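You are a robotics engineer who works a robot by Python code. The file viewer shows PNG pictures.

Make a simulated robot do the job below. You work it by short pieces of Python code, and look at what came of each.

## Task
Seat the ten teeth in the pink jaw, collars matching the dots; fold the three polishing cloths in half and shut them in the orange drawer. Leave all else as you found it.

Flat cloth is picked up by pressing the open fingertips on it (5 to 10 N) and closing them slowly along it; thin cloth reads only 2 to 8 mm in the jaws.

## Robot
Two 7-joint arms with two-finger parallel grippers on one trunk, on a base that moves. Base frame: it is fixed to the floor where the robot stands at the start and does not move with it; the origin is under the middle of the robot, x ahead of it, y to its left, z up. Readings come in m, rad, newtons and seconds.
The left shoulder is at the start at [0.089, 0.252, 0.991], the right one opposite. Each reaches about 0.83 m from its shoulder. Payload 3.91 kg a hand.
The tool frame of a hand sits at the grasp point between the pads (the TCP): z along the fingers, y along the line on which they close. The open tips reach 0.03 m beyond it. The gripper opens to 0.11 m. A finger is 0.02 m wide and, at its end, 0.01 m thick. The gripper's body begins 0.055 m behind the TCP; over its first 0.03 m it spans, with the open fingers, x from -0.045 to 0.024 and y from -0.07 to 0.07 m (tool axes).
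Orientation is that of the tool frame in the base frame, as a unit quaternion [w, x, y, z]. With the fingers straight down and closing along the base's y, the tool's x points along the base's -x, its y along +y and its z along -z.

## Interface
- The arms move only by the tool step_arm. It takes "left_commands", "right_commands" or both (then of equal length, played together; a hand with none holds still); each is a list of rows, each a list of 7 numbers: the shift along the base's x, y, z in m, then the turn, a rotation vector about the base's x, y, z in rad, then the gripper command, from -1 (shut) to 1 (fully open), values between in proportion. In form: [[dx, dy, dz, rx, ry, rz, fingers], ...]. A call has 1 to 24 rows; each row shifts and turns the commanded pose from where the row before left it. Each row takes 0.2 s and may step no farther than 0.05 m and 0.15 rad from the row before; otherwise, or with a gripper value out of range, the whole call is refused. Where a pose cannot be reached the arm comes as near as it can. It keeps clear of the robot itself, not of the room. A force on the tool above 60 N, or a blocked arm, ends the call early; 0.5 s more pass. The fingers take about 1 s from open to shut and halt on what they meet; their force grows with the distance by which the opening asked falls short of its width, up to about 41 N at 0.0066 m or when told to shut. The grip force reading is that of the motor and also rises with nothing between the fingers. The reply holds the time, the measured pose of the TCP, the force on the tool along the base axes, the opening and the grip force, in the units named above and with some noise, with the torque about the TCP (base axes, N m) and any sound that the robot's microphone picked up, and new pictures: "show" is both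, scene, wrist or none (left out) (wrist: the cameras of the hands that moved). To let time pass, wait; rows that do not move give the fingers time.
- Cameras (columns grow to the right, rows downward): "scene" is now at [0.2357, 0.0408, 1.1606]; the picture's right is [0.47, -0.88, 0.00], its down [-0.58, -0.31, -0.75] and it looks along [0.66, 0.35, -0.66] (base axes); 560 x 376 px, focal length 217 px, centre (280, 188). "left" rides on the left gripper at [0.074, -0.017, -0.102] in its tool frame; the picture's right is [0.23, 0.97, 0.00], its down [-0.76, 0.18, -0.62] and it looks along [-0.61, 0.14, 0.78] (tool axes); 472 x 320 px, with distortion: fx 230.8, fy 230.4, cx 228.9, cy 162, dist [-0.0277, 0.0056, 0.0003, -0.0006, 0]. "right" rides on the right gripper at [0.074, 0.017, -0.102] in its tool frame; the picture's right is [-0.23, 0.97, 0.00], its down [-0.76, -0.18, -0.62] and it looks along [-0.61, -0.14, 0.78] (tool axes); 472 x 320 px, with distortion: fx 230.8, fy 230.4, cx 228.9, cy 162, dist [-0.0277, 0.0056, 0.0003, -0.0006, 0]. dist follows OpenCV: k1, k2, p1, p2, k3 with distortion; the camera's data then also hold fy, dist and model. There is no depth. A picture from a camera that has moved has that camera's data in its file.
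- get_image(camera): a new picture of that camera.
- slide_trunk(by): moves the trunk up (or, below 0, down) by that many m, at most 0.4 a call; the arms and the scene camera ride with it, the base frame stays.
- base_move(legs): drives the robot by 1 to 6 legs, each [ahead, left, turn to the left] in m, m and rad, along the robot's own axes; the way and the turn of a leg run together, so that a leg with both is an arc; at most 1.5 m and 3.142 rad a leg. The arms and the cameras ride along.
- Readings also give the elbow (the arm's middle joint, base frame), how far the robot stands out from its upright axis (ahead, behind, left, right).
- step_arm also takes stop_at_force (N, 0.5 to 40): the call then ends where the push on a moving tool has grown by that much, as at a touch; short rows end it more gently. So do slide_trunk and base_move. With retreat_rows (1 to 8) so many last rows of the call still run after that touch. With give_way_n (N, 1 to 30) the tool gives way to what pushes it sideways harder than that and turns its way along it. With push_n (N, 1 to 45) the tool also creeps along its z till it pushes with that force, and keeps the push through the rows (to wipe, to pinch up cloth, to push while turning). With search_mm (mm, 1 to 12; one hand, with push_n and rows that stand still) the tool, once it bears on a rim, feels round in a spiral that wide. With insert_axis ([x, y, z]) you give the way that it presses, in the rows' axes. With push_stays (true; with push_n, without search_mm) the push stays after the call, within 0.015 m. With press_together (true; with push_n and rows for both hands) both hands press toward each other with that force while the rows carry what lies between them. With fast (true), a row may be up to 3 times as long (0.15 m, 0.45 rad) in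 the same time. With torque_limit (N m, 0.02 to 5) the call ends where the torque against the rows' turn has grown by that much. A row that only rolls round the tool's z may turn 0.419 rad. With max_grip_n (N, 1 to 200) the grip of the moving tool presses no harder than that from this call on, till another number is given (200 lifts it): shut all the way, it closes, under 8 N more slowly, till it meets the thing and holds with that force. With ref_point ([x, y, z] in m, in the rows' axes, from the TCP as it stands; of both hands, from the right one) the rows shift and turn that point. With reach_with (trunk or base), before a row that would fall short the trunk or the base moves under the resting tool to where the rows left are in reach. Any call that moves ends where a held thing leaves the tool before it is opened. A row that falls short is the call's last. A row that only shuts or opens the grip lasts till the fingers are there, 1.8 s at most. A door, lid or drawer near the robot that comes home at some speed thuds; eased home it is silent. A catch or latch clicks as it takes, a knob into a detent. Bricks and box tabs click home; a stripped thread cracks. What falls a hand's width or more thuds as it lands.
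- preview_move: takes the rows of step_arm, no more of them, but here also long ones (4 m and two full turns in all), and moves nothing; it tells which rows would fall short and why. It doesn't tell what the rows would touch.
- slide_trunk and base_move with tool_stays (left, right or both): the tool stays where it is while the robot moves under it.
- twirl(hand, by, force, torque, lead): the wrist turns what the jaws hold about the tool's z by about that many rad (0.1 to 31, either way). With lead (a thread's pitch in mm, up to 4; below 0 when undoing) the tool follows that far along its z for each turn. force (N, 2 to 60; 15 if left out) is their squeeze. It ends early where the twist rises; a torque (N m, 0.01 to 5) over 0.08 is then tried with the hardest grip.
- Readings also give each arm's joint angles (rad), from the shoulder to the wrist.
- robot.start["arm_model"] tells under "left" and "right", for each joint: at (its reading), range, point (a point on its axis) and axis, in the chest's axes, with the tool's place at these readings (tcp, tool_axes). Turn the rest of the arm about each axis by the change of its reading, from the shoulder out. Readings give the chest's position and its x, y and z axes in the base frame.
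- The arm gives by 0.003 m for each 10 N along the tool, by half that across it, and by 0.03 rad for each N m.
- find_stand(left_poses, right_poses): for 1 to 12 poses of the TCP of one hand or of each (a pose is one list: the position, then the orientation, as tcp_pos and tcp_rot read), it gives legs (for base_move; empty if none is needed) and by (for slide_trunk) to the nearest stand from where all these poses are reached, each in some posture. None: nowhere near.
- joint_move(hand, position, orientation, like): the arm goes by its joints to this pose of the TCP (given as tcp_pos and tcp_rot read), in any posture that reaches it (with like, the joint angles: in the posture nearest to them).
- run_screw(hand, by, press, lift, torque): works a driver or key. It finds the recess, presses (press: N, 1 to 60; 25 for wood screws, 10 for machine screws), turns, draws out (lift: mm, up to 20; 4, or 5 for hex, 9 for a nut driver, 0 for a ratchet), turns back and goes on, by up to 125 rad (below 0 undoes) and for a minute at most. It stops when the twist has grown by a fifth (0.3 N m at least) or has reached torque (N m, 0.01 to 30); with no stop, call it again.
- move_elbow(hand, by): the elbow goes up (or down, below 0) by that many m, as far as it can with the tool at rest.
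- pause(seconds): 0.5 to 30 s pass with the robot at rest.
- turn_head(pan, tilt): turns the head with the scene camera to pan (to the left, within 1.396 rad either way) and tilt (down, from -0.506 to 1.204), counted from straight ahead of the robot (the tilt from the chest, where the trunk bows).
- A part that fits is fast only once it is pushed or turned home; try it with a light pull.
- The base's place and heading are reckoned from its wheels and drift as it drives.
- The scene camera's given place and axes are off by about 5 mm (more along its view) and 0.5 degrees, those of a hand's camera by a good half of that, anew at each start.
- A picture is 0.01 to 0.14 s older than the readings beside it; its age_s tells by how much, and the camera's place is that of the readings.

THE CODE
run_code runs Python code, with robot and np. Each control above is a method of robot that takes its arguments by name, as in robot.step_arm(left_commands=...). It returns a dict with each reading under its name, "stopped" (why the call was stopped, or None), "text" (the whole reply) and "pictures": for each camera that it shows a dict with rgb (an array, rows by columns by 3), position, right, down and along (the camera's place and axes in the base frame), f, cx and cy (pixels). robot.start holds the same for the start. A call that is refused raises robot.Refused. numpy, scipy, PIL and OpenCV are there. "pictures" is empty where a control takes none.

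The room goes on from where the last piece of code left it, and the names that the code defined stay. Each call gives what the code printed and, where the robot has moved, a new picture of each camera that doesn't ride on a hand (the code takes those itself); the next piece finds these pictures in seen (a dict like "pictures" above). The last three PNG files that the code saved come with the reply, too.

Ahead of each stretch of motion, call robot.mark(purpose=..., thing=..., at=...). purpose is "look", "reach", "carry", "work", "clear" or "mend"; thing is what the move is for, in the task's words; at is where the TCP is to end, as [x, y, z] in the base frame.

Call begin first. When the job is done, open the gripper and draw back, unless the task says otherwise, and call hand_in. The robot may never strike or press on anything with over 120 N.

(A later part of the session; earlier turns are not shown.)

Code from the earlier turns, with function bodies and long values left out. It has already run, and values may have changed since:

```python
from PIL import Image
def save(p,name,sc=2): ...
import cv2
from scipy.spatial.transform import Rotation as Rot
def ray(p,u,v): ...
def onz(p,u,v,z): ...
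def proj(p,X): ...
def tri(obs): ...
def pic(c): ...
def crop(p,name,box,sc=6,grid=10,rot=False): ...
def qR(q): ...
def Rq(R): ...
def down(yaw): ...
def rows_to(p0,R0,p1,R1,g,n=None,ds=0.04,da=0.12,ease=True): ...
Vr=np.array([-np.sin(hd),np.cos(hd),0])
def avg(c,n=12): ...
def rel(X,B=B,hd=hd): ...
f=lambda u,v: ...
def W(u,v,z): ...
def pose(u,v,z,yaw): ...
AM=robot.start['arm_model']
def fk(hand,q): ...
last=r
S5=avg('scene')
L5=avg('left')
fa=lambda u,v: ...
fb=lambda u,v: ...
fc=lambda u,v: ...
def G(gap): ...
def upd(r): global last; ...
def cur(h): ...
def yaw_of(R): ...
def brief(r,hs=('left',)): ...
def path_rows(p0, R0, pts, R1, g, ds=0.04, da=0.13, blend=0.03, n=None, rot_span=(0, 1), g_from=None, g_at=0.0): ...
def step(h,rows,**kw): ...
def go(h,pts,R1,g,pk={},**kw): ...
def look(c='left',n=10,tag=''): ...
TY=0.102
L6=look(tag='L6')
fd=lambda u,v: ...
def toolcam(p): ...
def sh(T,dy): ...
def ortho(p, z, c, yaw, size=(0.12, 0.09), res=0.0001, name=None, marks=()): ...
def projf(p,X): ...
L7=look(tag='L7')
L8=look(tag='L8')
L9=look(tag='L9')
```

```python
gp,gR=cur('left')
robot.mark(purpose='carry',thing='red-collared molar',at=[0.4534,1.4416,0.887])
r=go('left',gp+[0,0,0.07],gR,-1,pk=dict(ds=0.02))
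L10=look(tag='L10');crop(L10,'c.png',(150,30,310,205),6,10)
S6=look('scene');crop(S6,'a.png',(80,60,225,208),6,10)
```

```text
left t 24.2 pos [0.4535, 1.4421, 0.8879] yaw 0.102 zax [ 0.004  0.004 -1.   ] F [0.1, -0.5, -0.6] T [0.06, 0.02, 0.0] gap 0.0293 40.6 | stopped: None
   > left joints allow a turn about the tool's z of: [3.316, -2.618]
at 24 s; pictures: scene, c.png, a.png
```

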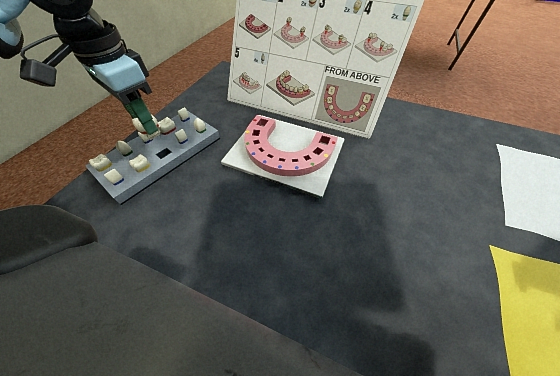

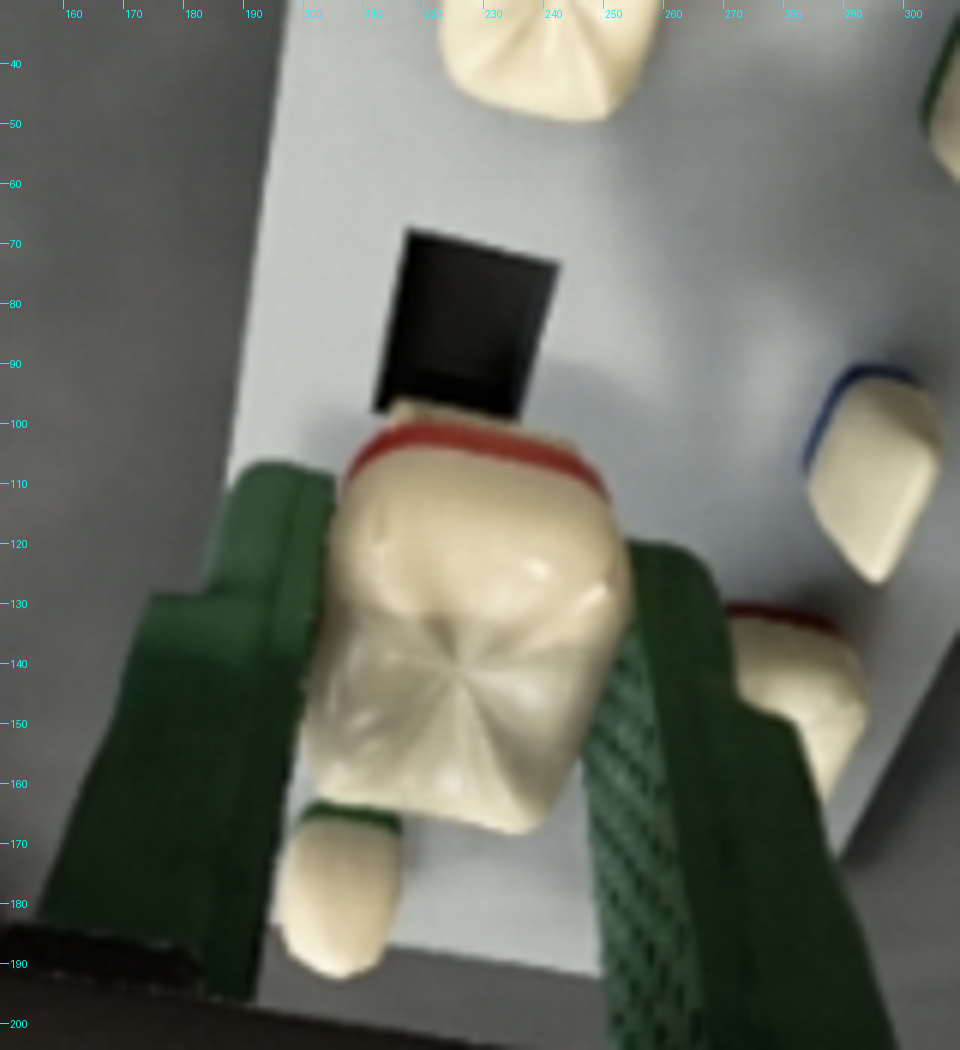

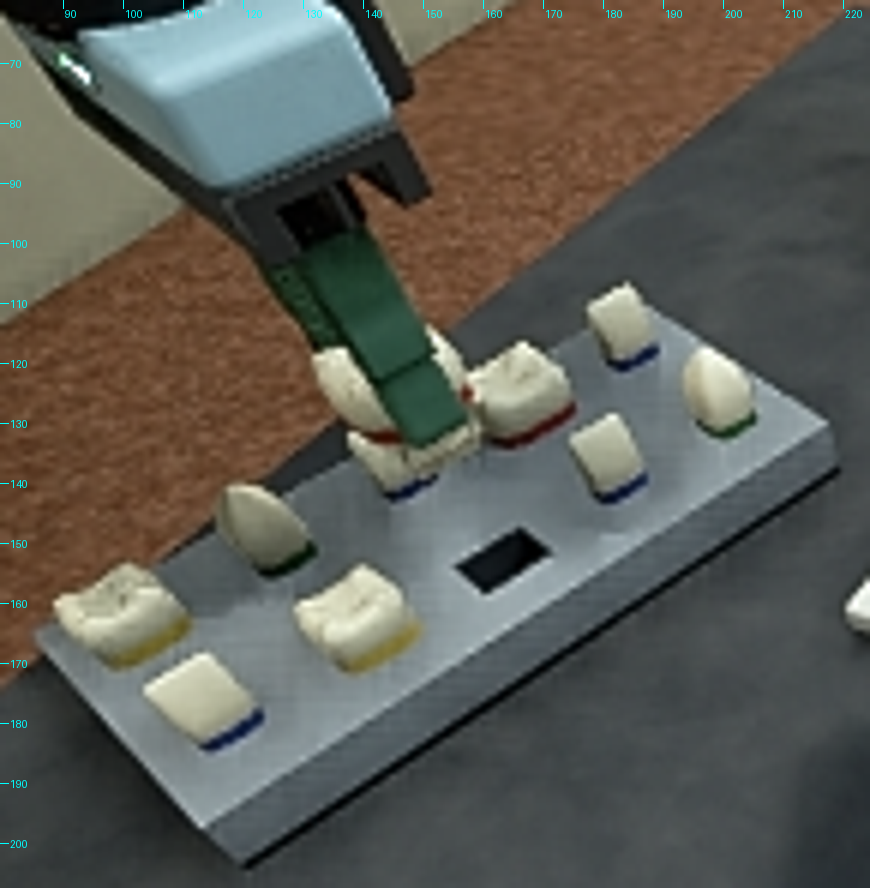

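```python
from scipy.ndimage import map_coordinates
from scipy.optimize import least_squares
def sample(p,X,ch=None):
    uv=projf(p,X);im=p['f32']
    g=im.mean(2) if ch is None else im[...,ch]
    return map_coordinates(g,[uv[:,1],uv[:,0]],order=3,mode='nearest',prefilter=True)
def rect_pts(c,yaw,L,Wd):
    e1=np.array([np.cos(yaw),np.sin(yaw)]);e2=np.array([-np.sin(yaw),np.cos(yaw)])
    return np.array([np.array(c[:2])+a*L/2*e1+b*Wd/2*e2 for a,b in((1,1),(1,-1),(-1,-1),(-1,1))])
def fit_rect(p,z,c,yaw,L,Wd,ch=0,sides=(0,1,2,3),reach=0.003,fixL=False,fixW=False,frac=0.7,it=3,mask=None):
    # sides: 0 far(+e1) 1 near 2 left(+e2) 3 right
    c=np.array(c[:2],float)
    for k in range(it):
        e1=np.array([np.cos(yaw),np.sin(yaw)]);e2=np.array([-np.sin(yaw),np.cos(yaw)])
        E=[];d=np.linspace(-reach,reach,61)
        for sd in sides:
            n,t,h,l=[(e1,e2,L/2,Wd/2),(-e1,e2,L/2,Wd/2),(e2,e1,Wd/2,L/2),(-e2,e1,Wd/2,L/2)][sd]
            ss=np.linspace(-frac,frac,11)*l
            XY=(c+n*h+ss[:,None,None]*t+d[None,:,None]*n)
            X=np.concatenate([XY,np.full(XY.shape[:2]+(1,),z)],2)
            v=sample(p,X.reshape(-1,3),ch).reshape(len(ss),-1)
            for i in range(len(ss)):
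                if mask is not None and not mask(projf(p,X[i,[0,30,-1]])): continue
                gr=np.gradient(v[i]);j=int(np.argmax(gr))
                if j<4 or j>56 or v[i,min(60,j+10)]-v[i,max(0,j-10)]<25: continue
                w=np.clip(gr-0.35*gr[j],0,None);a=j;b=j
                while a>0 and w[a-1]>0:a-=1
                while b<60 and w[b+1]>0:b+=1
                dd=(w[a:b+1]*d[a:b+1]).sum()/w[a:b+1].sum()
                E.append((sd,*(c+n*h+ss[i]*t+dd*n)))
        E=np.array(E)
        def res(x):
            e1=np.array([np.cos(x[2]),np.sin(x[2])]);e2=np.array([-np.sin(x[2]),np.cos(x[2])])
            q=E[:,1:]-x[:2];a=q@e1;b=q@e2;sd=E[:,0]
            r=np.where(sd==0,a-x[3]/2,np.where(sd==1,-a-x[3]/2,np.where(sd==2,b-x[4]/2,-b-x[4]/2)))
            return np.r_[r*1000,(x[3]-L)*(3e4 if fixL else 10),(x[4]-Wd)*(3e4 if fixW else 10)]
        o=least_squares(res,[c[0],c[1],yaw,L,Wd],loss='soft_l1',f_scale=0.1,x_scale=[1e-3,1e-3,.05,1e-3,1e-3])
        c=o.x[:2];yaw,L,Wd=o.x[2:]
    return dict(c=c,yaw=yaw,L=L,W=Wd,rms=float(np.sqrt(np.mean(o.fun[:-2]**2))),n=[int((E[:,0]==s).sum()) for s in range(4)])
def show_fit(nm,f): print(nm,'c',f['c'].round(5),'yaw %.4f L %.2f W %.2f rms %.2f'%(f['yaw'],f['L']*1e3,f['W']*1e3,f['rms']),f['n'])
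ZT=0.782
fe=lambda u,v:(150+u/6-.5,30+v/6-.5)
q=[onz(L10,*fe(u,v),ZT) for u,v in((406,227),(561,263),(372,412))]
print(q,np.linalg.norm(q[0]-q[1]),np.linalg.norm(q[0]-q[2]))
cen=(q[1]+q[2])/2
f=fit_rect(L10,ZT,cen,TY,np.linalg.norm(q[0]-q[2]),np.linalg.norm(q[0]-q[1]),ch=None,sides=(1,2,3),fixL=True);show_fit('tray hole',f)
Hm=f
print('hole - tcp in tool yaw frame',Rot.from_euler('z',-TY).apply(np.r_[f['c'],ZT]-gp))
_=ortho(L10,ZT,f['c'],TY,(0.06,0.06),0.0001,'a.png',marks=[rect_pts(f['c'],f['yaw'],f['L'],f['W'])])
sp=[(430,157),(374,250),(377,333),(422,403),(501,459),(607,493),(724,499),(835,474),(931,414),(990,316)]
gd=onz(S5,*fb(295,347),0.79);off=np.array([0.614,1.3228,0.79])-gd;print('offset',off)
SK=[onz(S5,*fb(u,v),0.79)+off for u,v in sp]
for k in SK: print(k)
print('tray hole by scene',onz(S6,80+503/6-.5,60+560/6-.5,0.786))
```

```text
[array([0.443 , 1.4261, 0.782 ]), array([0.4405, 1.4493, 0.782 ]), array([0.4719, 1.4294, 0.782 ])] 0.023313884531495917 0.02908080887641421
tray hole c [0.4563 1.4393] yaw 0.1006 L 29.08 W 22.96 rms 0.07 [0, 11, 11, 11]
hole - tcp in tool yaw frame [ 0.0027 -0.0026 -0.035 ]
offset [ 0.0025 -0.0186  0.    ]
[0.6907 1.3576 0.79  ]
[0.6535 1.338  0.79  ]
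[0.633  1.3121 0.79  ]
[0.6246 1.2843 0.79  ]
[0.626  1.2558 0.79  ]
[0.6372 1.2292 0.79  ]
[0.6566 1.208  0.79  ]
[0.6826 1.1949 0.79  ]
[0.7158 1.1922 0.79  ]
[0.7549 1.2053 0.79  ]
tray hole by scene [0.4553 1.4516 0.786 ]
at 24 s; pictures: a.png
```

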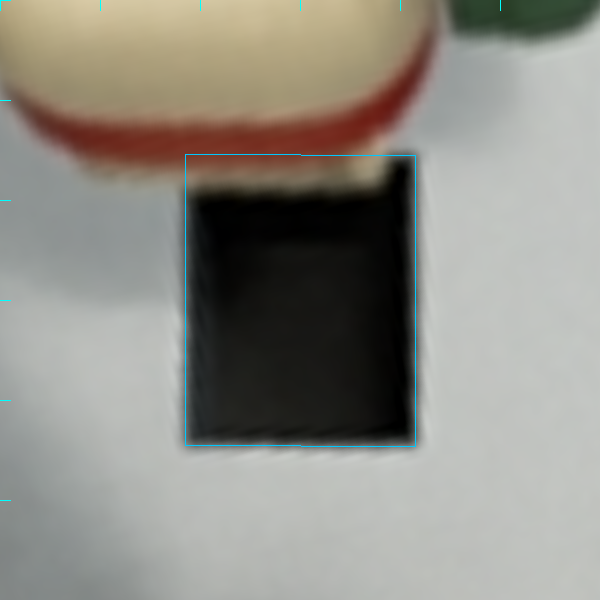

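```python
print('card foot',onz(S5,228,101,0.765)+off,onz(S5,371,138,0.765)+off)
JY=0.41
tg=np.array([0.7515,1.2065,0.88])
p0,R0=cur('left');mid=p0+(tg-p0)*0.66;mid[2]=0.888
print(robot.preview_move(left_commands=path_rows(p0,R0,[mid,tg],down(JY),-1))['text'])
robot.mark(purpose='carry',thing='red-collared molar',at=[0.7515,1.2065,0.82])
r=go('left',mid,down(0.31),-1)
L11=look(tag='L11');save(L11,'a.png')
r=go('left',tg,down(JY),-1)
L12=look(tag='L12');save(L12,'b.png')
```

```text
card foot [0.7009 1.5294 0.765 ] [0.871  1.1419 0.765 ]
left hand would fall short: row 9, 10, 11, 12 (row 9: joint 2 at its end (1 is at the shoulder); short by 0.037 m and 0.035 rad; another posture of the arm reaches the last pose; with reach_with the robot looks for a place from which the rows are in reach)
left t 26.6 pos [0.6508, 1.286, 0.8876] yaw 0.313 zax [-0.003 -0.007 -1.   ] F [-0.4, -0.1, -0.3] T [0.01, -0.05, 0.01] gap 0.0293 41.3 | stopped: None
   > left joints allow a turn about the tool's z of: [3.84, -2.094]
left t 27.5 pos [0.6627, 1.2771, 0.8865] yaw 0.323 zax [-0.001 -0.006 -1.   ] F [-0.1, -0.2, -0.2] T [0.03, 0.0, 0.0] gap 0.0293 40.9 | stopped: None
   > left hand out of reach, approached as far as the arm can: row 2 (row 2: joint 2 at its end (1 is at the shoulder); short by 0.032 m and 0.017 rad)
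   > left joints allow a turn about the tool's z of: [3.84, -2.094]
at 27 s; pictures: scene, a.png, b.png
```

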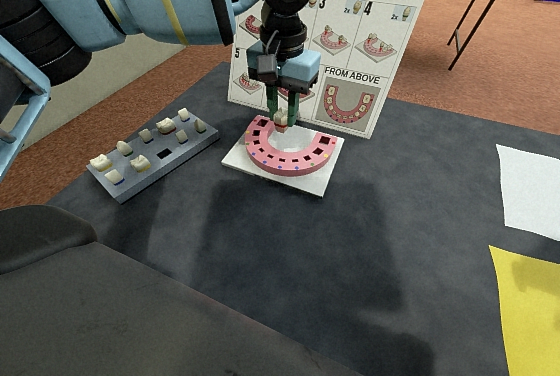

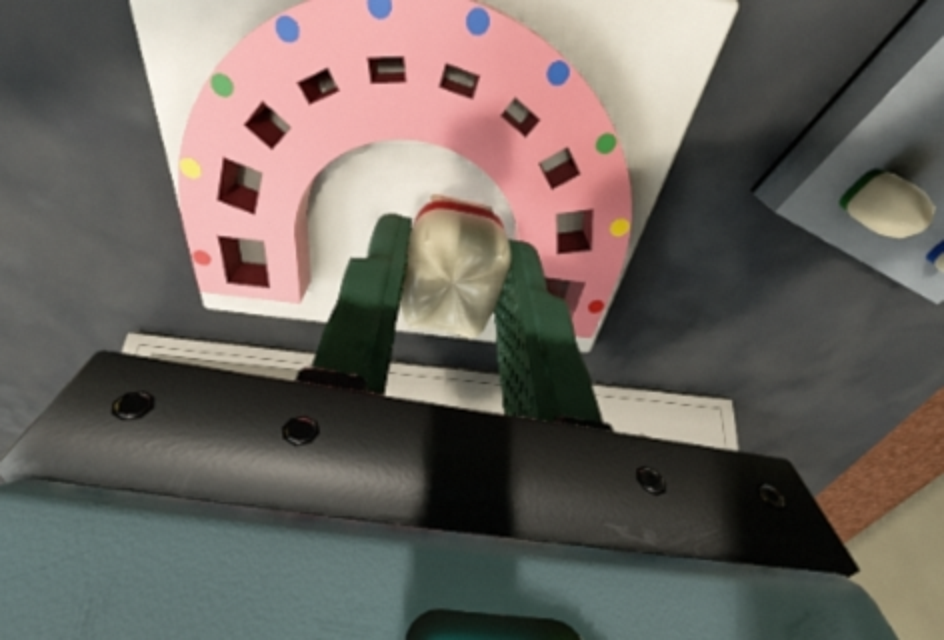

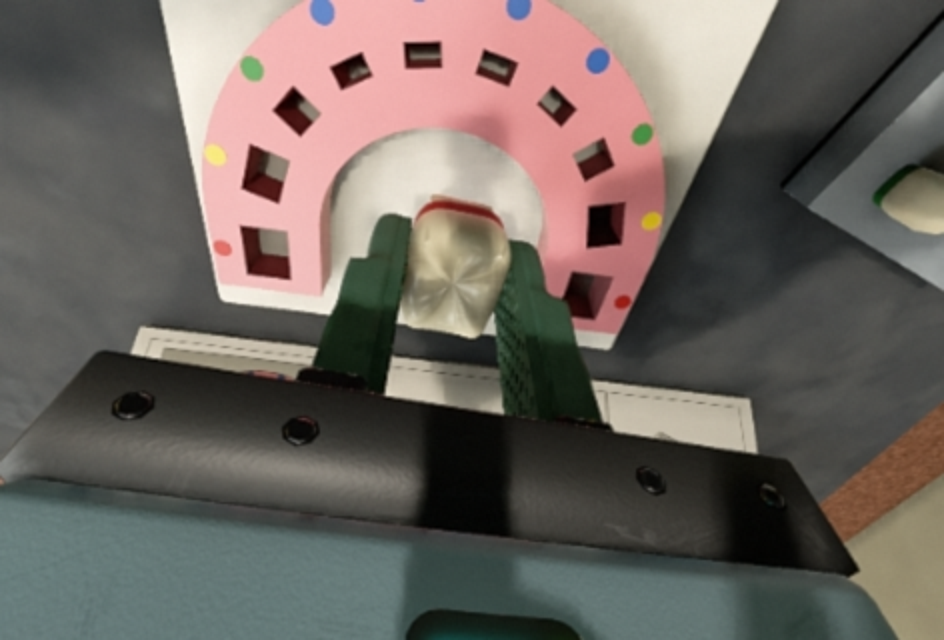

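```python
print(last['text'])
def chest(r=None):
    r=r or last
    return np.array(r['chest position']),np.array(r['chest axes']).T
def ik(hand,pos,R,q0,cp,C,w=1e-3,margin=0.0):
    lo=np.array([a for a,b in AM[hand]['range']])+margin;hi=np.array([b for a,b in AM[hand]['range']])-margin
    pc=C.T@(np.array(pos)-cp);Rc=C.T@R.as_matrix()
    def res(q):
        p,Rm,_=fk(hand,q)
        return np.r_[(p-pc)*5,Rot.from_matrix(Rm@Rc.T).as_rotvec(),w*(q-q0)]
    o=least_squares(res,np.clip(q0,lo+1e-6,hi-1e-6),bounds=(lo,hi))
    el=cp+C@fk(hand,o.x)[2][3]
    return o.x,float(np.linalg.norm(o.fun[:6])),el
cp,C=chest();q0=np.array(last['left_joint angles'])
print(ik('left',tg,down(JY),q0,cp,C))
rng=np.random.default_rng(0)
for i in range(14):
    qq=np.array([rng.uniform(a,b) for a,b in AM['left']['range']])
    q,e,el=ik('left',tg,down(JY),qq,cp,C)
    if e<0.01: print(q,el)
```

```text
t: 27.5
left_tcp_pos: [0.6627, 1.2771, 0.8865]
left_tcp_rot: [-0.001, -0.161, 0.987, -0.003]
left_wrist_force: [-0.1, -0.2, -0.2]
left_wrist_torque: [0.03, 0.0, 0.0]
left_finger_gap: 0.0293
left_finger_force: 40.9
left_joint angles: [-0.764, 2.56, 1.557, 1.562, 1.724, -1.655, 0.897]
left_elbow: [0.3901, 1.419, 1.046]
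left hand out of reach, approached as far as the arm can: row 2 (row 2: joint 2 at its end (1 is at the shoulder); short by 0.032 m and 0.017 rad)
right_tcp_pos: [0.7347, 0.7327, 0.9046]
right_tcp_rot: [0.001, -0.205, 0.979, -0.001]
right_wrist_force: [-0.5, -0.2, 0.0]
right_wrist_torque: [0.01, -0.06, -0.01]
right_finger_gap: 0.1098
right_finger_force: 0.1
right_joint angles: [2.272, 1.295, -1.319, 2.138, -1.379, 1.831, -2.272]
right_elbow: [0.6231, 0.458, 1.011]
left joints allow a turn about the tool's z of: [3.84, -2.094]
trunk travel left (down, up): [-0.252, 0.262]
robot x, y, heading: [0.2112, 0.8931, 0.416]
stands out: [0.62, 0.32, 0.48, 0.64]
chest position: [0.2736, 0.9212, 1.0063]
chest axes: [[0.7409, 0.3241, -0.5883], [-0.4007, 0.9162, 0.0], [0.539, 0.2357, 0.8087]]
head pan, tilt: [0.398, 0.949]
(array([-0.8073,  2.5656,  1.5706,  1.6164,  1.6605, -1.3686,  1.0438]), 0.3976007266962647, array([0.3931, 1.4189, 1.0341]))
[ 2.1326  0.1829 -1.1866  1.142  -1.7938  1.8781 -2.2322] [0.4787 1.3221 0.9834]
[ 2.363   0.222  -1.6132  1.142  -1.4233  1.6313 -2.2227] [0.4695 1.3299 1.047 ]
[ 2.0199  0.1221 -0.9606  1.1418  1.1278 -2.0071  0.8615] [0.4843 1.3059 0.9518]
[ 2.4215  0.2165 -1.7203  1.1421 -1.3322  1.5706 -2.2346] [0.4676 1.3274 1.063 ]
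[ 2.0199  0.1221 -0.9606  1.1418  1.1277 -2.0071  0.8615] [0.4843 1.3059 0.9518]
at 27 s; pictures: none, as the robot has not moved
```

```python
e1=np.array([np.cos(TY),np.sin(TY)]);e2=np.array([-np.sin(TY),np.cos(TY)])
TC=Hm['c']+0.032*e2
tray_xy=lambda i,row:TC+(i-2)*0.051*e1+(0.032 if row=='L' else -0.032)*e2
syaw=[0,0.25,0.66,1.03,1.39,-1.39,-1.03,-0.66,-0.25,0]
tests=[(np.r_[SK[i][:2],z],JY+syaw[i]) for i in range(10) for z in(0.82,0.88)]+[(np.r_[tray_xy(i,rw),0.817],TY) for i in(0,4) for rw in 'LR']
Bc=np.array([0.2055,0.892,0])
lo=np.array([a for a,b in AM['left']['range']]);hi=np.array([b for a,b in AM['left']['range']])
for turn,side in((-0.3,0),(-0.4,0),(-0.5,0),(-0.3,-0.05)):
    Rz=Rot.from_euler('z',turn).as_matrix();cp2=Bc+Rz@(cp-Bc)+side*Vr;C2=Rz@C
    out=[]
    for pos,y in tests:
        q,e,el=ik('left',pos,down(y),np.array([-0.5,2.1,1.4,1.7,1.7,-1.6,0.9-(y-JY)*-1*-1]),cp2,C2)
        out.append((e,*q,el[2]))
    out=np.array(out);print(turn,side,'err',out[:,0].max(),'\n min',out[:,1:].min(0),'\n max',out[:,1:].max(0))
```

```text
-0.3 0 err 4.614074394665114e-06 
 min [-0.7475  0.8743  1.1926  1.5644  1.5228 -1.7817 -0.1041  0.9432] 
 max [-0.4252  2.4096  1.5165  2.3932  1.8086 -1.4629  2.6141  1.0699]
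-0.4 0 err 4.613017982320292e-06 
 min [-0.7315  0.6884  1.2449  1.6796  1.5179 -1.7998 -0.1627  0.9379] 
 max [-0.447   2.2369  1.5696  2.3912  1.7714 -1.4688  2.6261  1.061 ]
-0.5 0 err 4.576076785648234e-06 
 min [-0.7572  0.5124  1.2747  1.7814  1.4973 -1.8104 -0.2501  0.9349] 
 max [-0.4827  2.0618  1.6113  2.3715  1.7588 -1.4875  2.6265  1.0523]
-0.3 -0.05 err 4.374477459860427e-06 
 min [-0.729   0.8344  1.2391  1.6176  1.5055 -1.7758 -0.2481  0.9456] 
 max [-0.455   2.2836  1.5381  2.2531  1.7718 -1.4692  2.491   1.0613]
at 27 s; pictures: none, as the robot has not moved
```

```python
robot.mark(purpose='carry',thing='red-collared molar',at=[0.7515,1.2065,0.82])
r=upd(robot.base_move(legs=[[0,0,-0.33]],tool_stays='left'));brief(r,('left','right'));print(r['left_joint angles'],r['robot x, y, heading'])
L13=look(tag='L13');save(L13,'a.png')
p0,R0=cur('left')
print(robot.preview_move(left_commands=path_rows(p0,R0,[tg],down(JY),-1))['text'])
```

```text
left t 30.6 pos [0.6649, 1.274, 0.8859] yaw 0.313 zax [ 0.    -0.002 -1.   ] F [-0.3, 0.0, 0.0] T [0.01, -0.04, 0.0] gap 0.0293 41.3 | stopped: None
right t 30.6 pos [0.6521, 0.5674, 0.905] yaw 0.076 zax [ 0.002 -0.002 -1.   ] F [-0.3, 0.1, -0.1] T [-0.01, -0.05, 0.0] gap 0.1098 0.0 | stopped: None
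[-0.7, 2.0, 1.527, 1.925, 1.728, -1.698, 1.03] [0.2091, 0.8879, 0.075]
every row is in reach
at 31 s; pictures: scene, a.png
```

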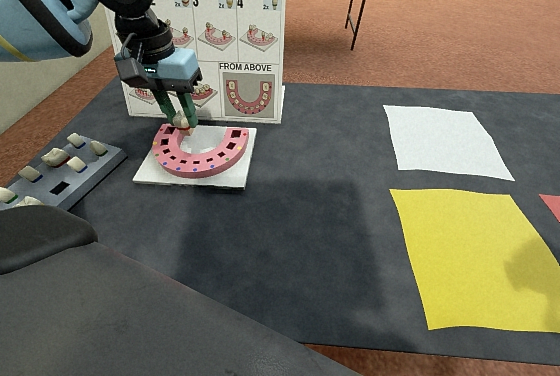

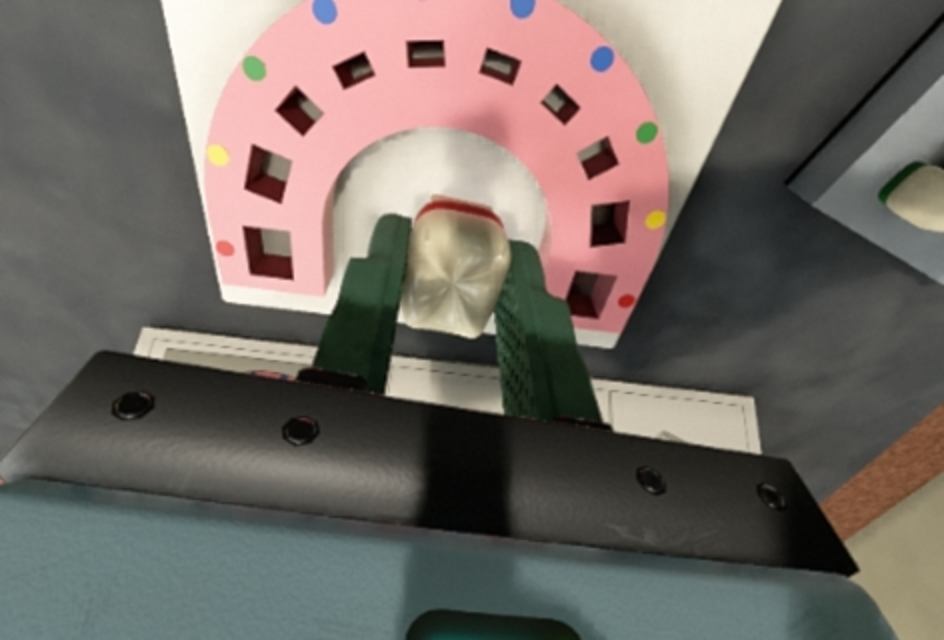

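```python
dots_px={'L11':[(596,306),(619,227),(605,143),(558,72),(477,20),None,(287,28),(222,84),(190,168),(202,257)],
'L12':[(623,302),(651,221),(641,133),(597,60),None,None,None,(252,68),(216,154),(222,247)],
'L13':[(626,301),(655,219),(646,131),(601,58),None,None,None,(254,68),(218,155),(225,247)]}
def blob(p,u,v,rad=11):
    im=p['f32'];H,Wd=im.shape[:2]
    yy,xx=np.mgrid[0:H,0:Wd];
    for k in range(2):
        d=np.hypot(xx-u,yy-v);c0=im[d<2].mean(0);bg=np.median(im[(d>rad-2)&(d<rad)],0)
        w=((im-bg)@(c0-bg))/((c0-bg)@(c0-bg));resid=np.linalg.norm(im-bg-w[...,None]*(c0-bg),axis=2)
        m=(d<rad-1)&(w>0.5)
        n,lab=cv2.connectedComponents(m.astype(np.uint8));m=cv2.dilate((lab==lab[int(round(v)),int(round(u))]).astype(np.uint8),np.ones((3,3)))>0
        w=np.clip(w,0,1)*m;u,v=(w*xx).sum()/w.sum(),(w*yy).sum()/w.sum()
    return u,v
for i in range(10):
    if dots_px['L12'][i]:
        a=blob(L11,*(np.array(dots_px['L11'][i])/2-.25));b=blob(L12,*(np.array(dots_px['L12'][i])/2-.25));c=blob(L13,*(np.array(dots_px['L13'][i])/2-.25))
        print(i,tri([(L11,*a),(L12,*b)]),onz(L11,*a,.786)[:2],onz(L12,*b,.786)[:2],onz(L13,*c,.786)[:2])
sock_px11=[(562,296),(574,231),(559,168),(519,117),(459,80),(386,69),(318,86),(267,125),(241,186),(244,262)]
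ZJ=0.786
dims=[(0.028,0.022),(0.022,0.018),(0.015,0.013),(0.015,0.009),(0.015,0.009)];dims=dims+dims[::-1]
F11=[]
for i in range(10):
    c=onz(L11,*(np.array(sock_px11[i])/2-.25),ZJ)
    try:
        f=fit_rect(L11,ZJ,c,JY+syaw[i],*dims[i],ch=0,reach=0.0025);show_fit(str(i),f)
    except Exception as e: f=None;print(i,e)
    F11.append(f)
_=ortho(L11,ZJ,(0.68,1.275),JY,(0.24,0.19),0.0002,'a.png',marks=[rect_pts(f['c'],f['yaw'],f['L'],f['W']) for f in F11 if f])
```

```text
0 (array([0.6737, 1.3834, 0.7901]), [0.0003, 0.0003]) [0.6752 1.3859] [0.6755 1.3867] [0.6777 1.3852]
1 (array([0.6321, 1.3611, 0.7913]), [0.0002, 0.0002]) [0.6331 1.3639] [0.6332 1.3647] [0.6351 1.3633]
2 (array([0.6059, 1.3286, 0.7927]), [0.0002, 0.0002]) [0.6065 1.3313] [0.6063 1.332 ] [0.6082 1.3307]
3 (array([0.5954, 1.295 , 0.7925]), [0.0002, 0.0002]) [0.5956 1.2964] [0.5954 1.2971] [0.5971 1.2958]
7 (array([0.6674, 1.1839, 0.7894]), [0.0001, 0.0001]) [0.6687 1.1828] [0.6686 1.1831] [0.6698 1.1814]
8 (array([0.7083, 1.1802, 0.7898]), [0.0002, 0.0002]) [0.7105 1.1789] [0.7105 1.1793] [0.7117 1.1773]
9 (array([0.5816, 1.24  , 1.0038]), [0.0044, 0.0044]) [0.7468 1.3591] [0.7557 1.1938] [0.7571 1.1916]
0 c [0.6833 1.366 ] yaw 0.3843 L 28.00 W 22.00 rms 0.19 [0, 11, 11, 0]
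1 c [0.6465 1.3469] yaw 0.6880 L 22.14 W 17.12 rms 0.09 [11, 11, 11, 11]
2 c [0.6257 1.3209] yaw 1.0920 L 14.23 W 14.09 rms 0.06 [11, 11, 11, 11]
3 c [0.6171 1.2934] yaw 1.4477 L 14.22 W 9.00 rms 0.04 [11, 11, 11, 11]
4 c [0.6185 1.2645] yaw 1.7925 L 14.22 W 9.08 rms 0.04 [11, 11, 11, 11]
5 c [0.6297 1.2379] yaw -0.9953 L 14.14 W 9.20 rms 0.07 [11, 11, 11, 11]
6 c [0.6494 1.2167] yaw -0.6570 L 13.98 W 8.87 rms 0.05 [11, 11, 11, 11]
7 c [0.675  1.2035] yaw -0.2892 L 14.00 W 14.06 rms 0.08 [11, 11, 11, 11]
8 c [0.708  1.2004] yaw 0.1160 L 22.07 W 17.25 rms 0.08 [11, 11, 11, 11]
9 c [0.7472 1.2134] yaw 0.3947 L 28.08 W 22.33 rms 0.12 [11, 11, 11, 11]
at 31 s; pictures: a.png
```

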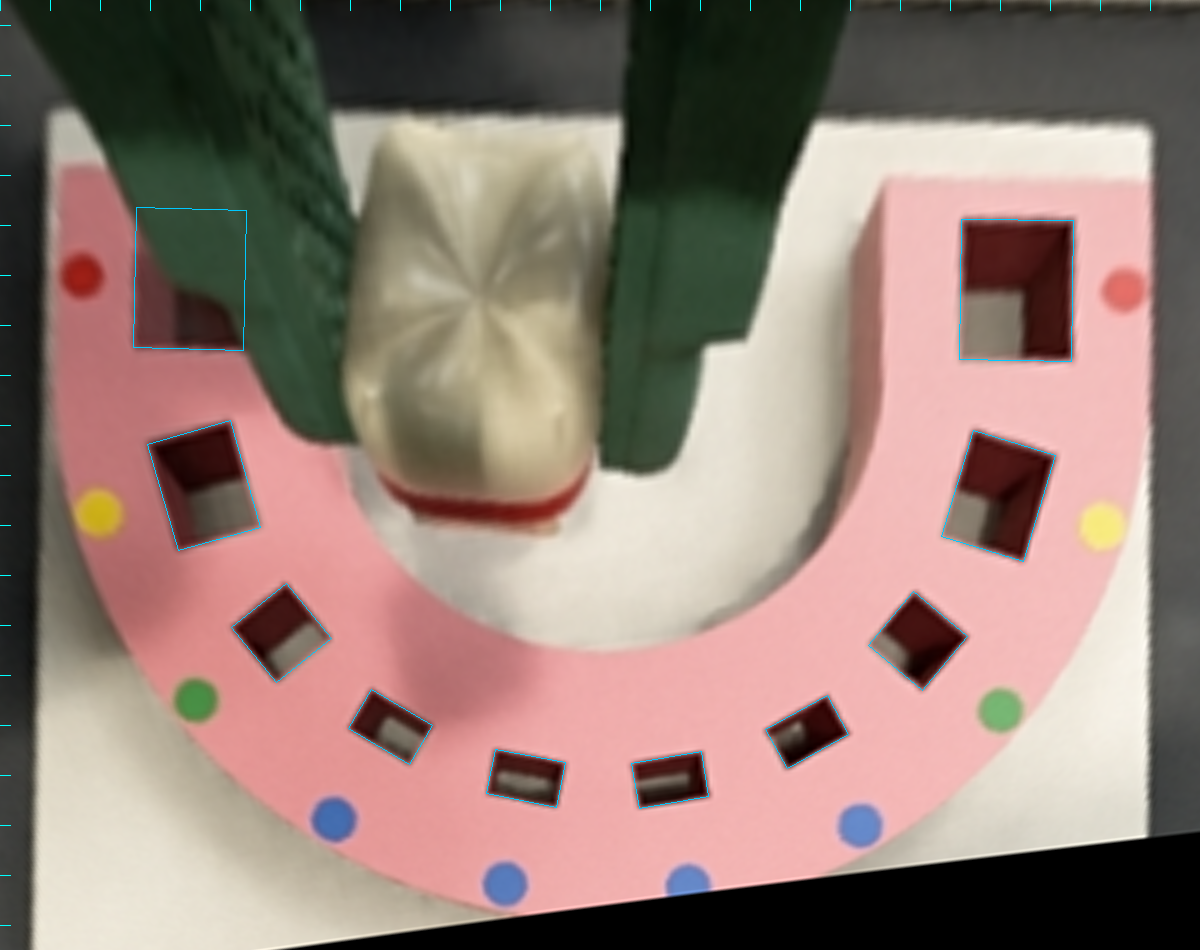

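```python
JY=0.397
def rot2(y): return np.array([[np.cos(y),-np.sin(y)],[np.sin(y),np.cos(y)]])
def fit_all(p,z,guess,idx=range(10),pr=True,reach=0.0025):
    out={}
    for i in idx:
        g=guess[i]
        uv=projf(p,np.c_[rect_pts(g['c'],g['yaw'],g['L'],g['W']),np.full(4,z)])
        if uv[:,1].min()<4 or uv[:,0].min()<4 or uv[:,0].max()>468: continue
        try:
            f=fit_rect(p,z,g['c'],g['yaw'],g['L'],g['W'],ch=0,reach=reach)
            if pr: show_fit(str(i),f)
            out[i]=f
        except Exception as e: pass
    return out
g13=[dict(f,c=f['c']+[0.0015,-0.0008]) for f in F11]
F13=fit_all(L13,ZJ,g13)
t9=F13[9]['c']-rot2(JY)@np.array([0.0027,-0.0026])
r=go('left',np.r_[t9,0.885],down(JY),-1)
L14=look(tag='L14');save(L14,'a.png')
F14=fit_all(L14,ZJ,F13,idx=[6,7,8,9])
```

```text
0 c [0.6857 1.3651] yaw 0.3985 L 28.38 W 22.33 rms 0.26 [9, 11, 11, 9]
1 c [0.6486 1.3462] yaw 0.6871 L 22.05 W 17.19 rms 0.11 [11, 11, 11, 11]
2 c [0.6274 1.3203] yaw 1.0846 L 14.22 W 14.13 rms 0.09 [11, 11, 11, 11]
3 c [0.6187 1.2927] yaw 1.4344 L 14.27 W 9.01 rms 0.05 [11, 11, 11, 11]
4 c [0.6199 1.2637] yaw 1.7911 L 14.28 W 9.11 rms 0.06 [11, 11, 11, 11]
5 c [0.6311 1.2368] yaw -1.0050 L 14.22 W 9.01 rms 0.07 [11, 11, 11, 11]
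6 c [0.6507 1.2154] yaw -0.6534 L 14.12 W 8.92 rms 0.05 [11, 11, 11, 11]
7 c [0.6762 1.2021] yaw -0.2975 L 14.07 W 14.08 rms 0.08 [11, 11, 11, 11]
8 c [0.7094 1.1988] yaw 0.1084 L 22.25 W 17.28 rms 0.10 [11, 11, 11, 11]
9 c [0.7487 1.2115] yaw 0.3909 L 28.23 W 22.37 rms 0.12 [11, 11, 11, 11]
left t 31.8 pos [0.7456, 1.2127, 0.8845] yaw 0.394 zax [-0.005  0.003 -1.   ] F [-0.3, -0.1, -0.1] T [0.02, -0.04, 0.0] gap 0.0293 41.2 | stopped: None
   > left joints allow a turn about the tool's z of: [4.014, -1.92]
8 c [0.7089 1.1803] yaw 0.0917 L 22.61 W 17.28 rms 0.02 [2, 2, 0, 0]
9 c [0.7464 1.2147] yaw 0.4149 L 28.62 W 22.46 rms 0.29 [11, 11, 8, 11]
at 32 s; pictures: scene, a.png
```

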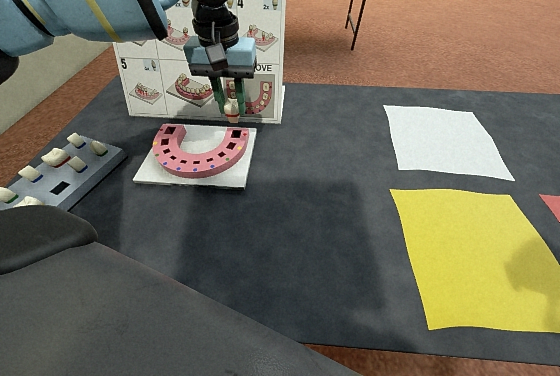

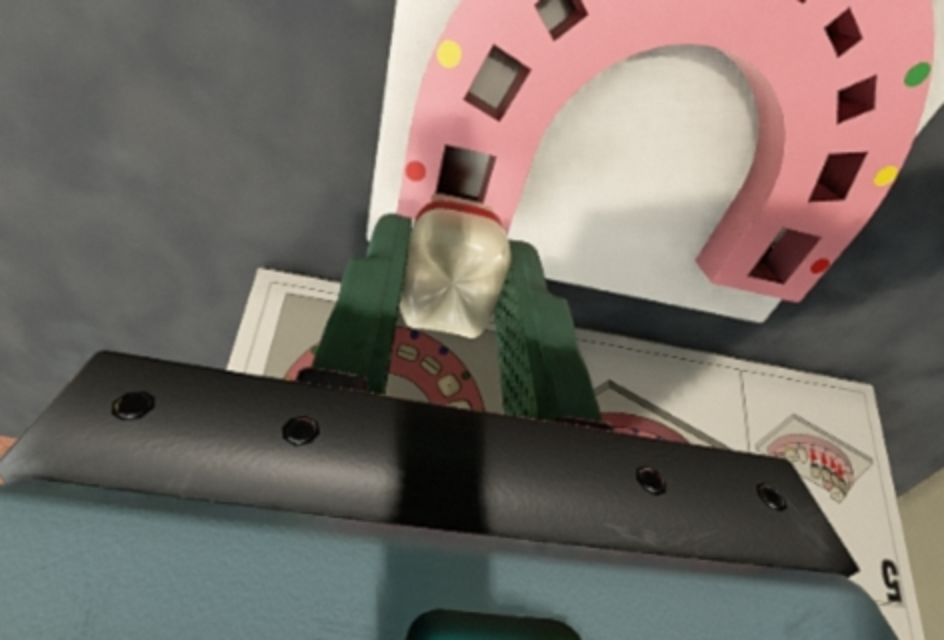

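```python
d14={0:(821,266),1:(885,176),2:(917,74),8:(449,53),9:(415,171)}
for i,uv in d14.items():
    a=blob(L13,*(np.array(dots_px['L13'][i])/2-.25),rad=9);b=blob(L14,*(np.array(uv)/2-.25),rad=9)
    print(i,tri([(L13,*a),(L14,*b)]))
for z in (0.789,0.792):
    print('z',z)
    o=L13['position'];k=(o[2]-z)/(o[2]-ZJ)
    g={i:dict(f,c=o[:2]+(f['c']-o[:2])*k,L=f['L']*k,W=f['W']*k) for i,f in F13.items()}
    print({i:g[i]['c'] for i in (0,1,2,3,8,9)})
    F=fit_all(L14,z,g,idx=[0,1,2,3,8,9])
# tray height from its edges in views at different heights
def edge_pts(p,z,a,b,n=15,reach=0.004,sign=1,ch=None):
    a=np.array(a[:2]);b=np.array(b[:2]);t=(b-a)/np.linalg.norm(b-a);nn=np.array([-t[1],t[0]]);d=np.linspace(-reach,reach,81);out=[]
    for s in np.linspace(0,1,n):
        c=a+s*(b-a);X=np.c_[c+d[:,None]*nn,np.full(81,z)];v=sample(p,X,ch);gr=np.gradient(v)*sign;j=int(np.argmax(gr))
        if j<5 or j>75: continue
        w=np.clip(gr-0.35*gr[j],0,None);i0=j;i1=j
        while i0>0 and w[i0-1]>0:i0-=1
        while i1<80 and w[i1+1]>0:i1+=1
        out.append(c+nn*(w[i0:i1+1]*d[i0:i1+1]).sum()/w[i0:i1+1].sum())
    return np.array(out)
for z in (0.782,0.786):
  for p in (L5,L6,L7,L8,L10):
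    a=edge_pts(p,z,TC-0.065*e2-0.05*e1,TC-0.065*e2-0.025*e1);b=edge_pts(p,z,TC+0.065*e2-0.06*e1,TC+0.065*e2-0.03*e1,sign=-1)
    print(z,p['tag'],np.median((a-TC)@e2).round(5),np.median((b-TC)@e2).round(5) if len(b) else None)
```

```text
0 (array([0.6791, 1.3116, 0.8642]), [0.0025, 0.0025])
1 (array([0.6339, 1.3579, 0.7953]), [0.0005, 0.0005])
2 (array([0.6081, 1.3265, 0.7956]), [0.0005, 0.0005])
8 (array([0.7077, 1.1798, 0.7938]), [0.0004, 0.0004])
9 (array([0.7514, 1.1936, 0.7939]), [0.0005, 0.0005])
z 0.789
{0: array([0.6845, 1.3631]), 1: array([0.6479, 1.3445]), 2: array([0.627, 1.319]), 3: array([0.6184, 1.2918]), 8: array([0.7077, 1.1993]), 9: array([0.7465, 1.2118])}
0 c [0.6657 1.4084] yaw 0.3851 L 28.25 W 21.99 rms 0.15 [10, 9, 0, 0]
8 c [0.7064 1.2016] yaw 0.0998 L 22.25 W 17.30 rms 0.06 [11, 11, 11, 11]
9 c [0.7455 1.214 ] yaw 0.4045 L 28.12 W 22.13 rms 0.25 [11, 11, 10, 11]
z 0.792
{0: array([0.6832, 1.3612]), 1: array([0.6472, 1.3428]), 2: array([0.6266, 1.3177]), 3: array([0.6181, 1.2909]), 8: array([0.7061, 1.1998]), 9: array([0.7443, 1.2122])}
0 c [0.6829 1.363 ] yaw 0.3869 L 27.79 W 21.88 rms 0.09 [11, 11, 11, 11]
1 c [0.6466 1.3449] yaw 0.6741 L 21.85 W 16.61 rms 0.06 [11, 11, 11, 11]
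2 c [0.6257 1.3198] yaw 1.0740 L 13.71 W 13.79 rms 0.07 [11, 11, 11, 11]
8 c [0.7061 1.201 ] yaw 0.0997 L 21.92 W 17.04 rms 0.06 [11, 11, 11, 11]
9 c [0.7446 1.2133] yaw 0.4046 L 27.70 W 21.79 rms 0.25 [11, 11, 10, 11]
0.782 L5 -0.0648 0.06461
0.782 L6 -0.06437 0.06559
0.782 L7 -0.06489 0.06585
0.782 L8 -0.06469 0.06609
0.782 L10 -0.06458 0.0653
0.786 L5 -0.06425 0.06282
0.786 L6 -0.06415 0.06325
0.786 L7 -0.06449 0.0631
0.786 L8 -0.06422 0.06273
0.786 L10 -0.06426 0.06315
at 32 s; pictures: none, as the robot has not moved
```

```python
ZT=0.786;ZJ=0.794
def rez(f,p,z0,z1):
    o=p['position'];k=(o[2]-z1)/(o[2]-z0)
    return dict(f,c=o[:2]+(f['c']-o[:2])*k,L=f['L']*k,W=f['W']*k)
H0=rez(Hm,L10,0.782,ZT);show_fit('tray hole',H0)
hoff=gR.inv().apply(np.r_[H0['c'],ZT]-gp);print('hole in tool frame at grasp',hoff)
T10=toolcam(L10)
for u,v in((393,400),(575,444)):
    o,d=ray(T10,*fe(u,v))
    for x in (hoff[0]+0.0135,hoff[0]+0.012): print(o+d*(x-o[0])/d[0])
g={i:rez(f,L14,0.792,ZJ) for i,f in F.items()}
F14=fit_all(L14,ZJ,g,idx=[0,1,2,8])
f=fit_rect(L14,ZJ,g[9]['c'],JY,0.0275,0.0217,ch=0,sides=(1,2,3),fixL=True,frac=0.5);show_fit('9',f);F14[9]=f
p0,R0=cur('left');print('tooth axis now',p0+R0.apply(hoff))
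_=ortho(L14,ZJ,f['c'],JY,(0.06,0.1),0.0001,'a.png',marks=[rect_pts(x['c'],x['yaw'],x['L'],x['W']) for x in F14.values()])
crop(L14,'b.png',(195,60,270,135),12,10)
```

```text
tray hole c [0.4549 1.4388] yaw 0.1006 L 28.52 W 22.52 rms 0.07 [0, 11, 11, 11]
hole in tool frame at grasp [-0.0011 -0.003   0.031 ]
[ 0.0124 -0.0142  0.0431]
[ 0.0109 -0.014   0.0467]
[0.0124 0.0065 0.042 ]
[0.0109 0.0071 0.0456]
0 c [0.6829 1.361 ] yaw 0.3869 L 27.51 W 21.65 rms 0.09 [11, 11, 11, 11]
1 c [0.647  1.3431] yaw 0.6741 L 21.62 W 16.44 rms 0.06 [11, 11, 11, 11]
2 c [0.6263 1.3182] yaw 1.0740 L 13.57 W 13.65 rms 0.07 [11, 11, 11, 11]
8 c [0.7059 1.2007] yaw 0.0997 L 21.69 W 16.86 rms 0.05 [11, 11, 11, 11]
9 c [0.744  1.2128] yaw 0.4006 L 27.50 W 21.51 rms 0.05 [0, 11, 11, 11]
tooth axis now [0.7476 1.2104 0.8535]
at 32 s; pictures: a.png, b.png
```

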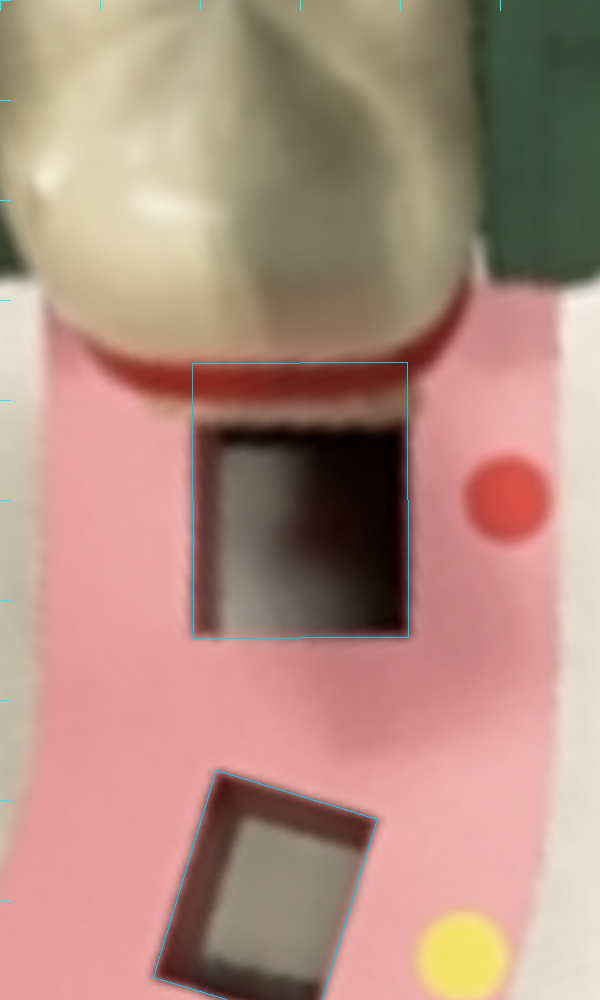

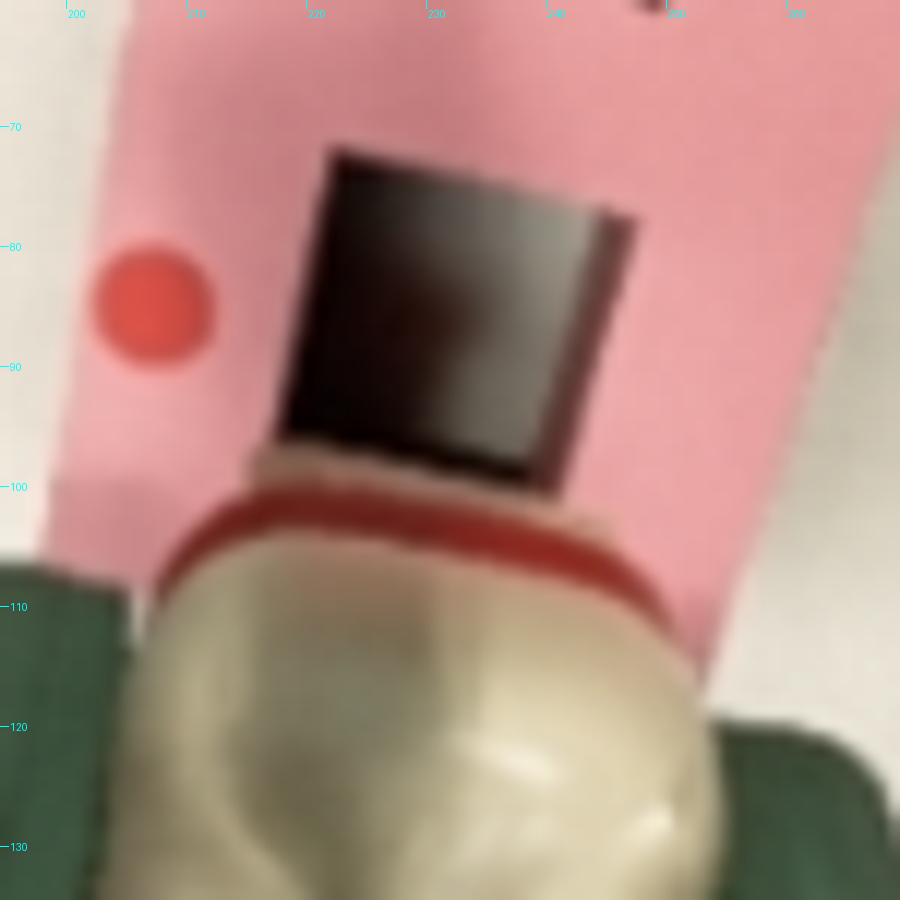

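```python
hoff=np.array([-0.0011,-0.0034,0.031])
def tcp_for(c,yaw,z,hoff): 
    R=down(yaw);o=R.apply(hoff);return np.array([c[0]-o[0],c[1]-o[1],z])
sy=0.399
t=tcp_for(F14[9]['c'],sy,0.85,hoff)
r=go('left',t,down(sy),-1,pk=dict(n=3));print('err',cur('left')[0]-t)
L15=look(tag='L15')
F15=fit_all(L15,ZJ,F14,idx=[0,1,2,8])
f=fit_rect(L15,ZJ,F14[9]['c'],JY,0.0275,0.0216,ch=0,sides=(1,),fixL=True,fixW=True,frac=0.5);show_fit('9',f)
p0,R0=cur('left');print('root axis now',p0+R0.apply(hoff+[0,0,0.016]))
_=ortho(L15,ZJ,F14[9]['c'],JY,(0.06,0.1),0.0001,'a.png',marks=[rect_pts(x['c'],x['yaw'],x['L'],x['W']) for x in F14.values()])
S7=look('scene');crop(S7,'b.png',(200,90,270,160),12,10)
```

```text
left t 32.7 pos [0.7408, 1.2155, 0.8504] yaw 0.403 zax [ 0.001 -0.006 -1.   ] F [0.1, 0.2, -0.3] T [-0.02, 0.01, 0.0] gap 0.0293 40.6 | stopped: None
   > left joints allow a turn about the tool's z of: [4.014, -1.745]
err [-0.0008 -0.0001  0.0004]
0 c [0.6832 1.3607] yaw 0.3891 L 27.65 W 21.68 rms 0.09 [11, 11, 11, 11]
1 c [0.6473 1.343 ] yaw 0.6739 L 21.44 W 16.61 rms 0.06 [11, 11, 11, 11]
2 c [0.6267 1.3181] yaw 1.0856 L 13.63 W 13.81 rms 0.06 [11, 11, 11, 11]
8 c [0.7061 1.2007] yaw 0.1030 L 21.71 W 16.92 rms 0.06 [11, 11, 11, 11]
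Traceback (most recent call last):
  File "code29", line 10, in <module>
    f=fit_rect(L15,ZJ,F14[9]['c'],JY,0.0275,0.0216,ch=0,sides=(1,),fixL=True,fixW=True,frac=0.5);show_fit('9',f)
  File "code20", line 38, in fit_rect
    o=least_squares(res,[c[0],c[1],yaw,L,Wd],loss='soft_l1',f_scale=0.1,x_scale=[1e-3,1e-3,.05,1e-3,1e-3])
  File "code20", line 35, in res
    q=E[:,1:]-x[:2];a=q@e1;b=q@e2;sd=E[:,0]
      ~^^^^^^
IndexError: too many indices for array: array is 1-dimensional, but 2 were indexed
at 33 s; pictures: scene
```

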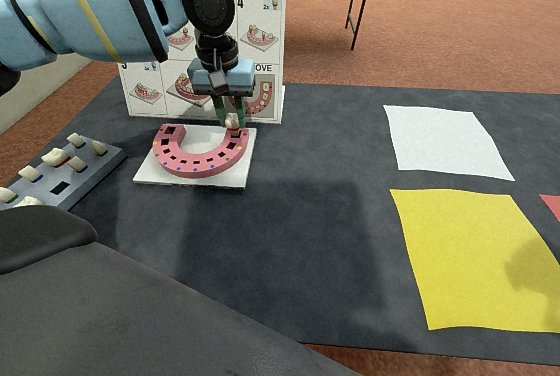

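```python
p0,R0=cur('left');print('root axis now',p0+R0.apply(hoff+[0,0,0.016]))
_=ortho(L15,ZJ,F14[9]['c'],JY,(0.06,0.1),0.0001,'a.png',marks=[rect_pts(x['c'],x['yaw'],x['L'],x['W']) for x in F14.values()])
S7=look('scene');crop(S7,'b.png',(200,90,270,160),12,10)
q=dict(L15);q['rgb']=np.clip((L15['f32']/255)**0.6*255,0,255).astype(np.uint8);crop(q,'c.png',(195,70,270,135),12,10)
```

```text
root axis now [0.7432 1.2125 0.8034]
at 33 s; pictures: a.png, b.png, c.png
```

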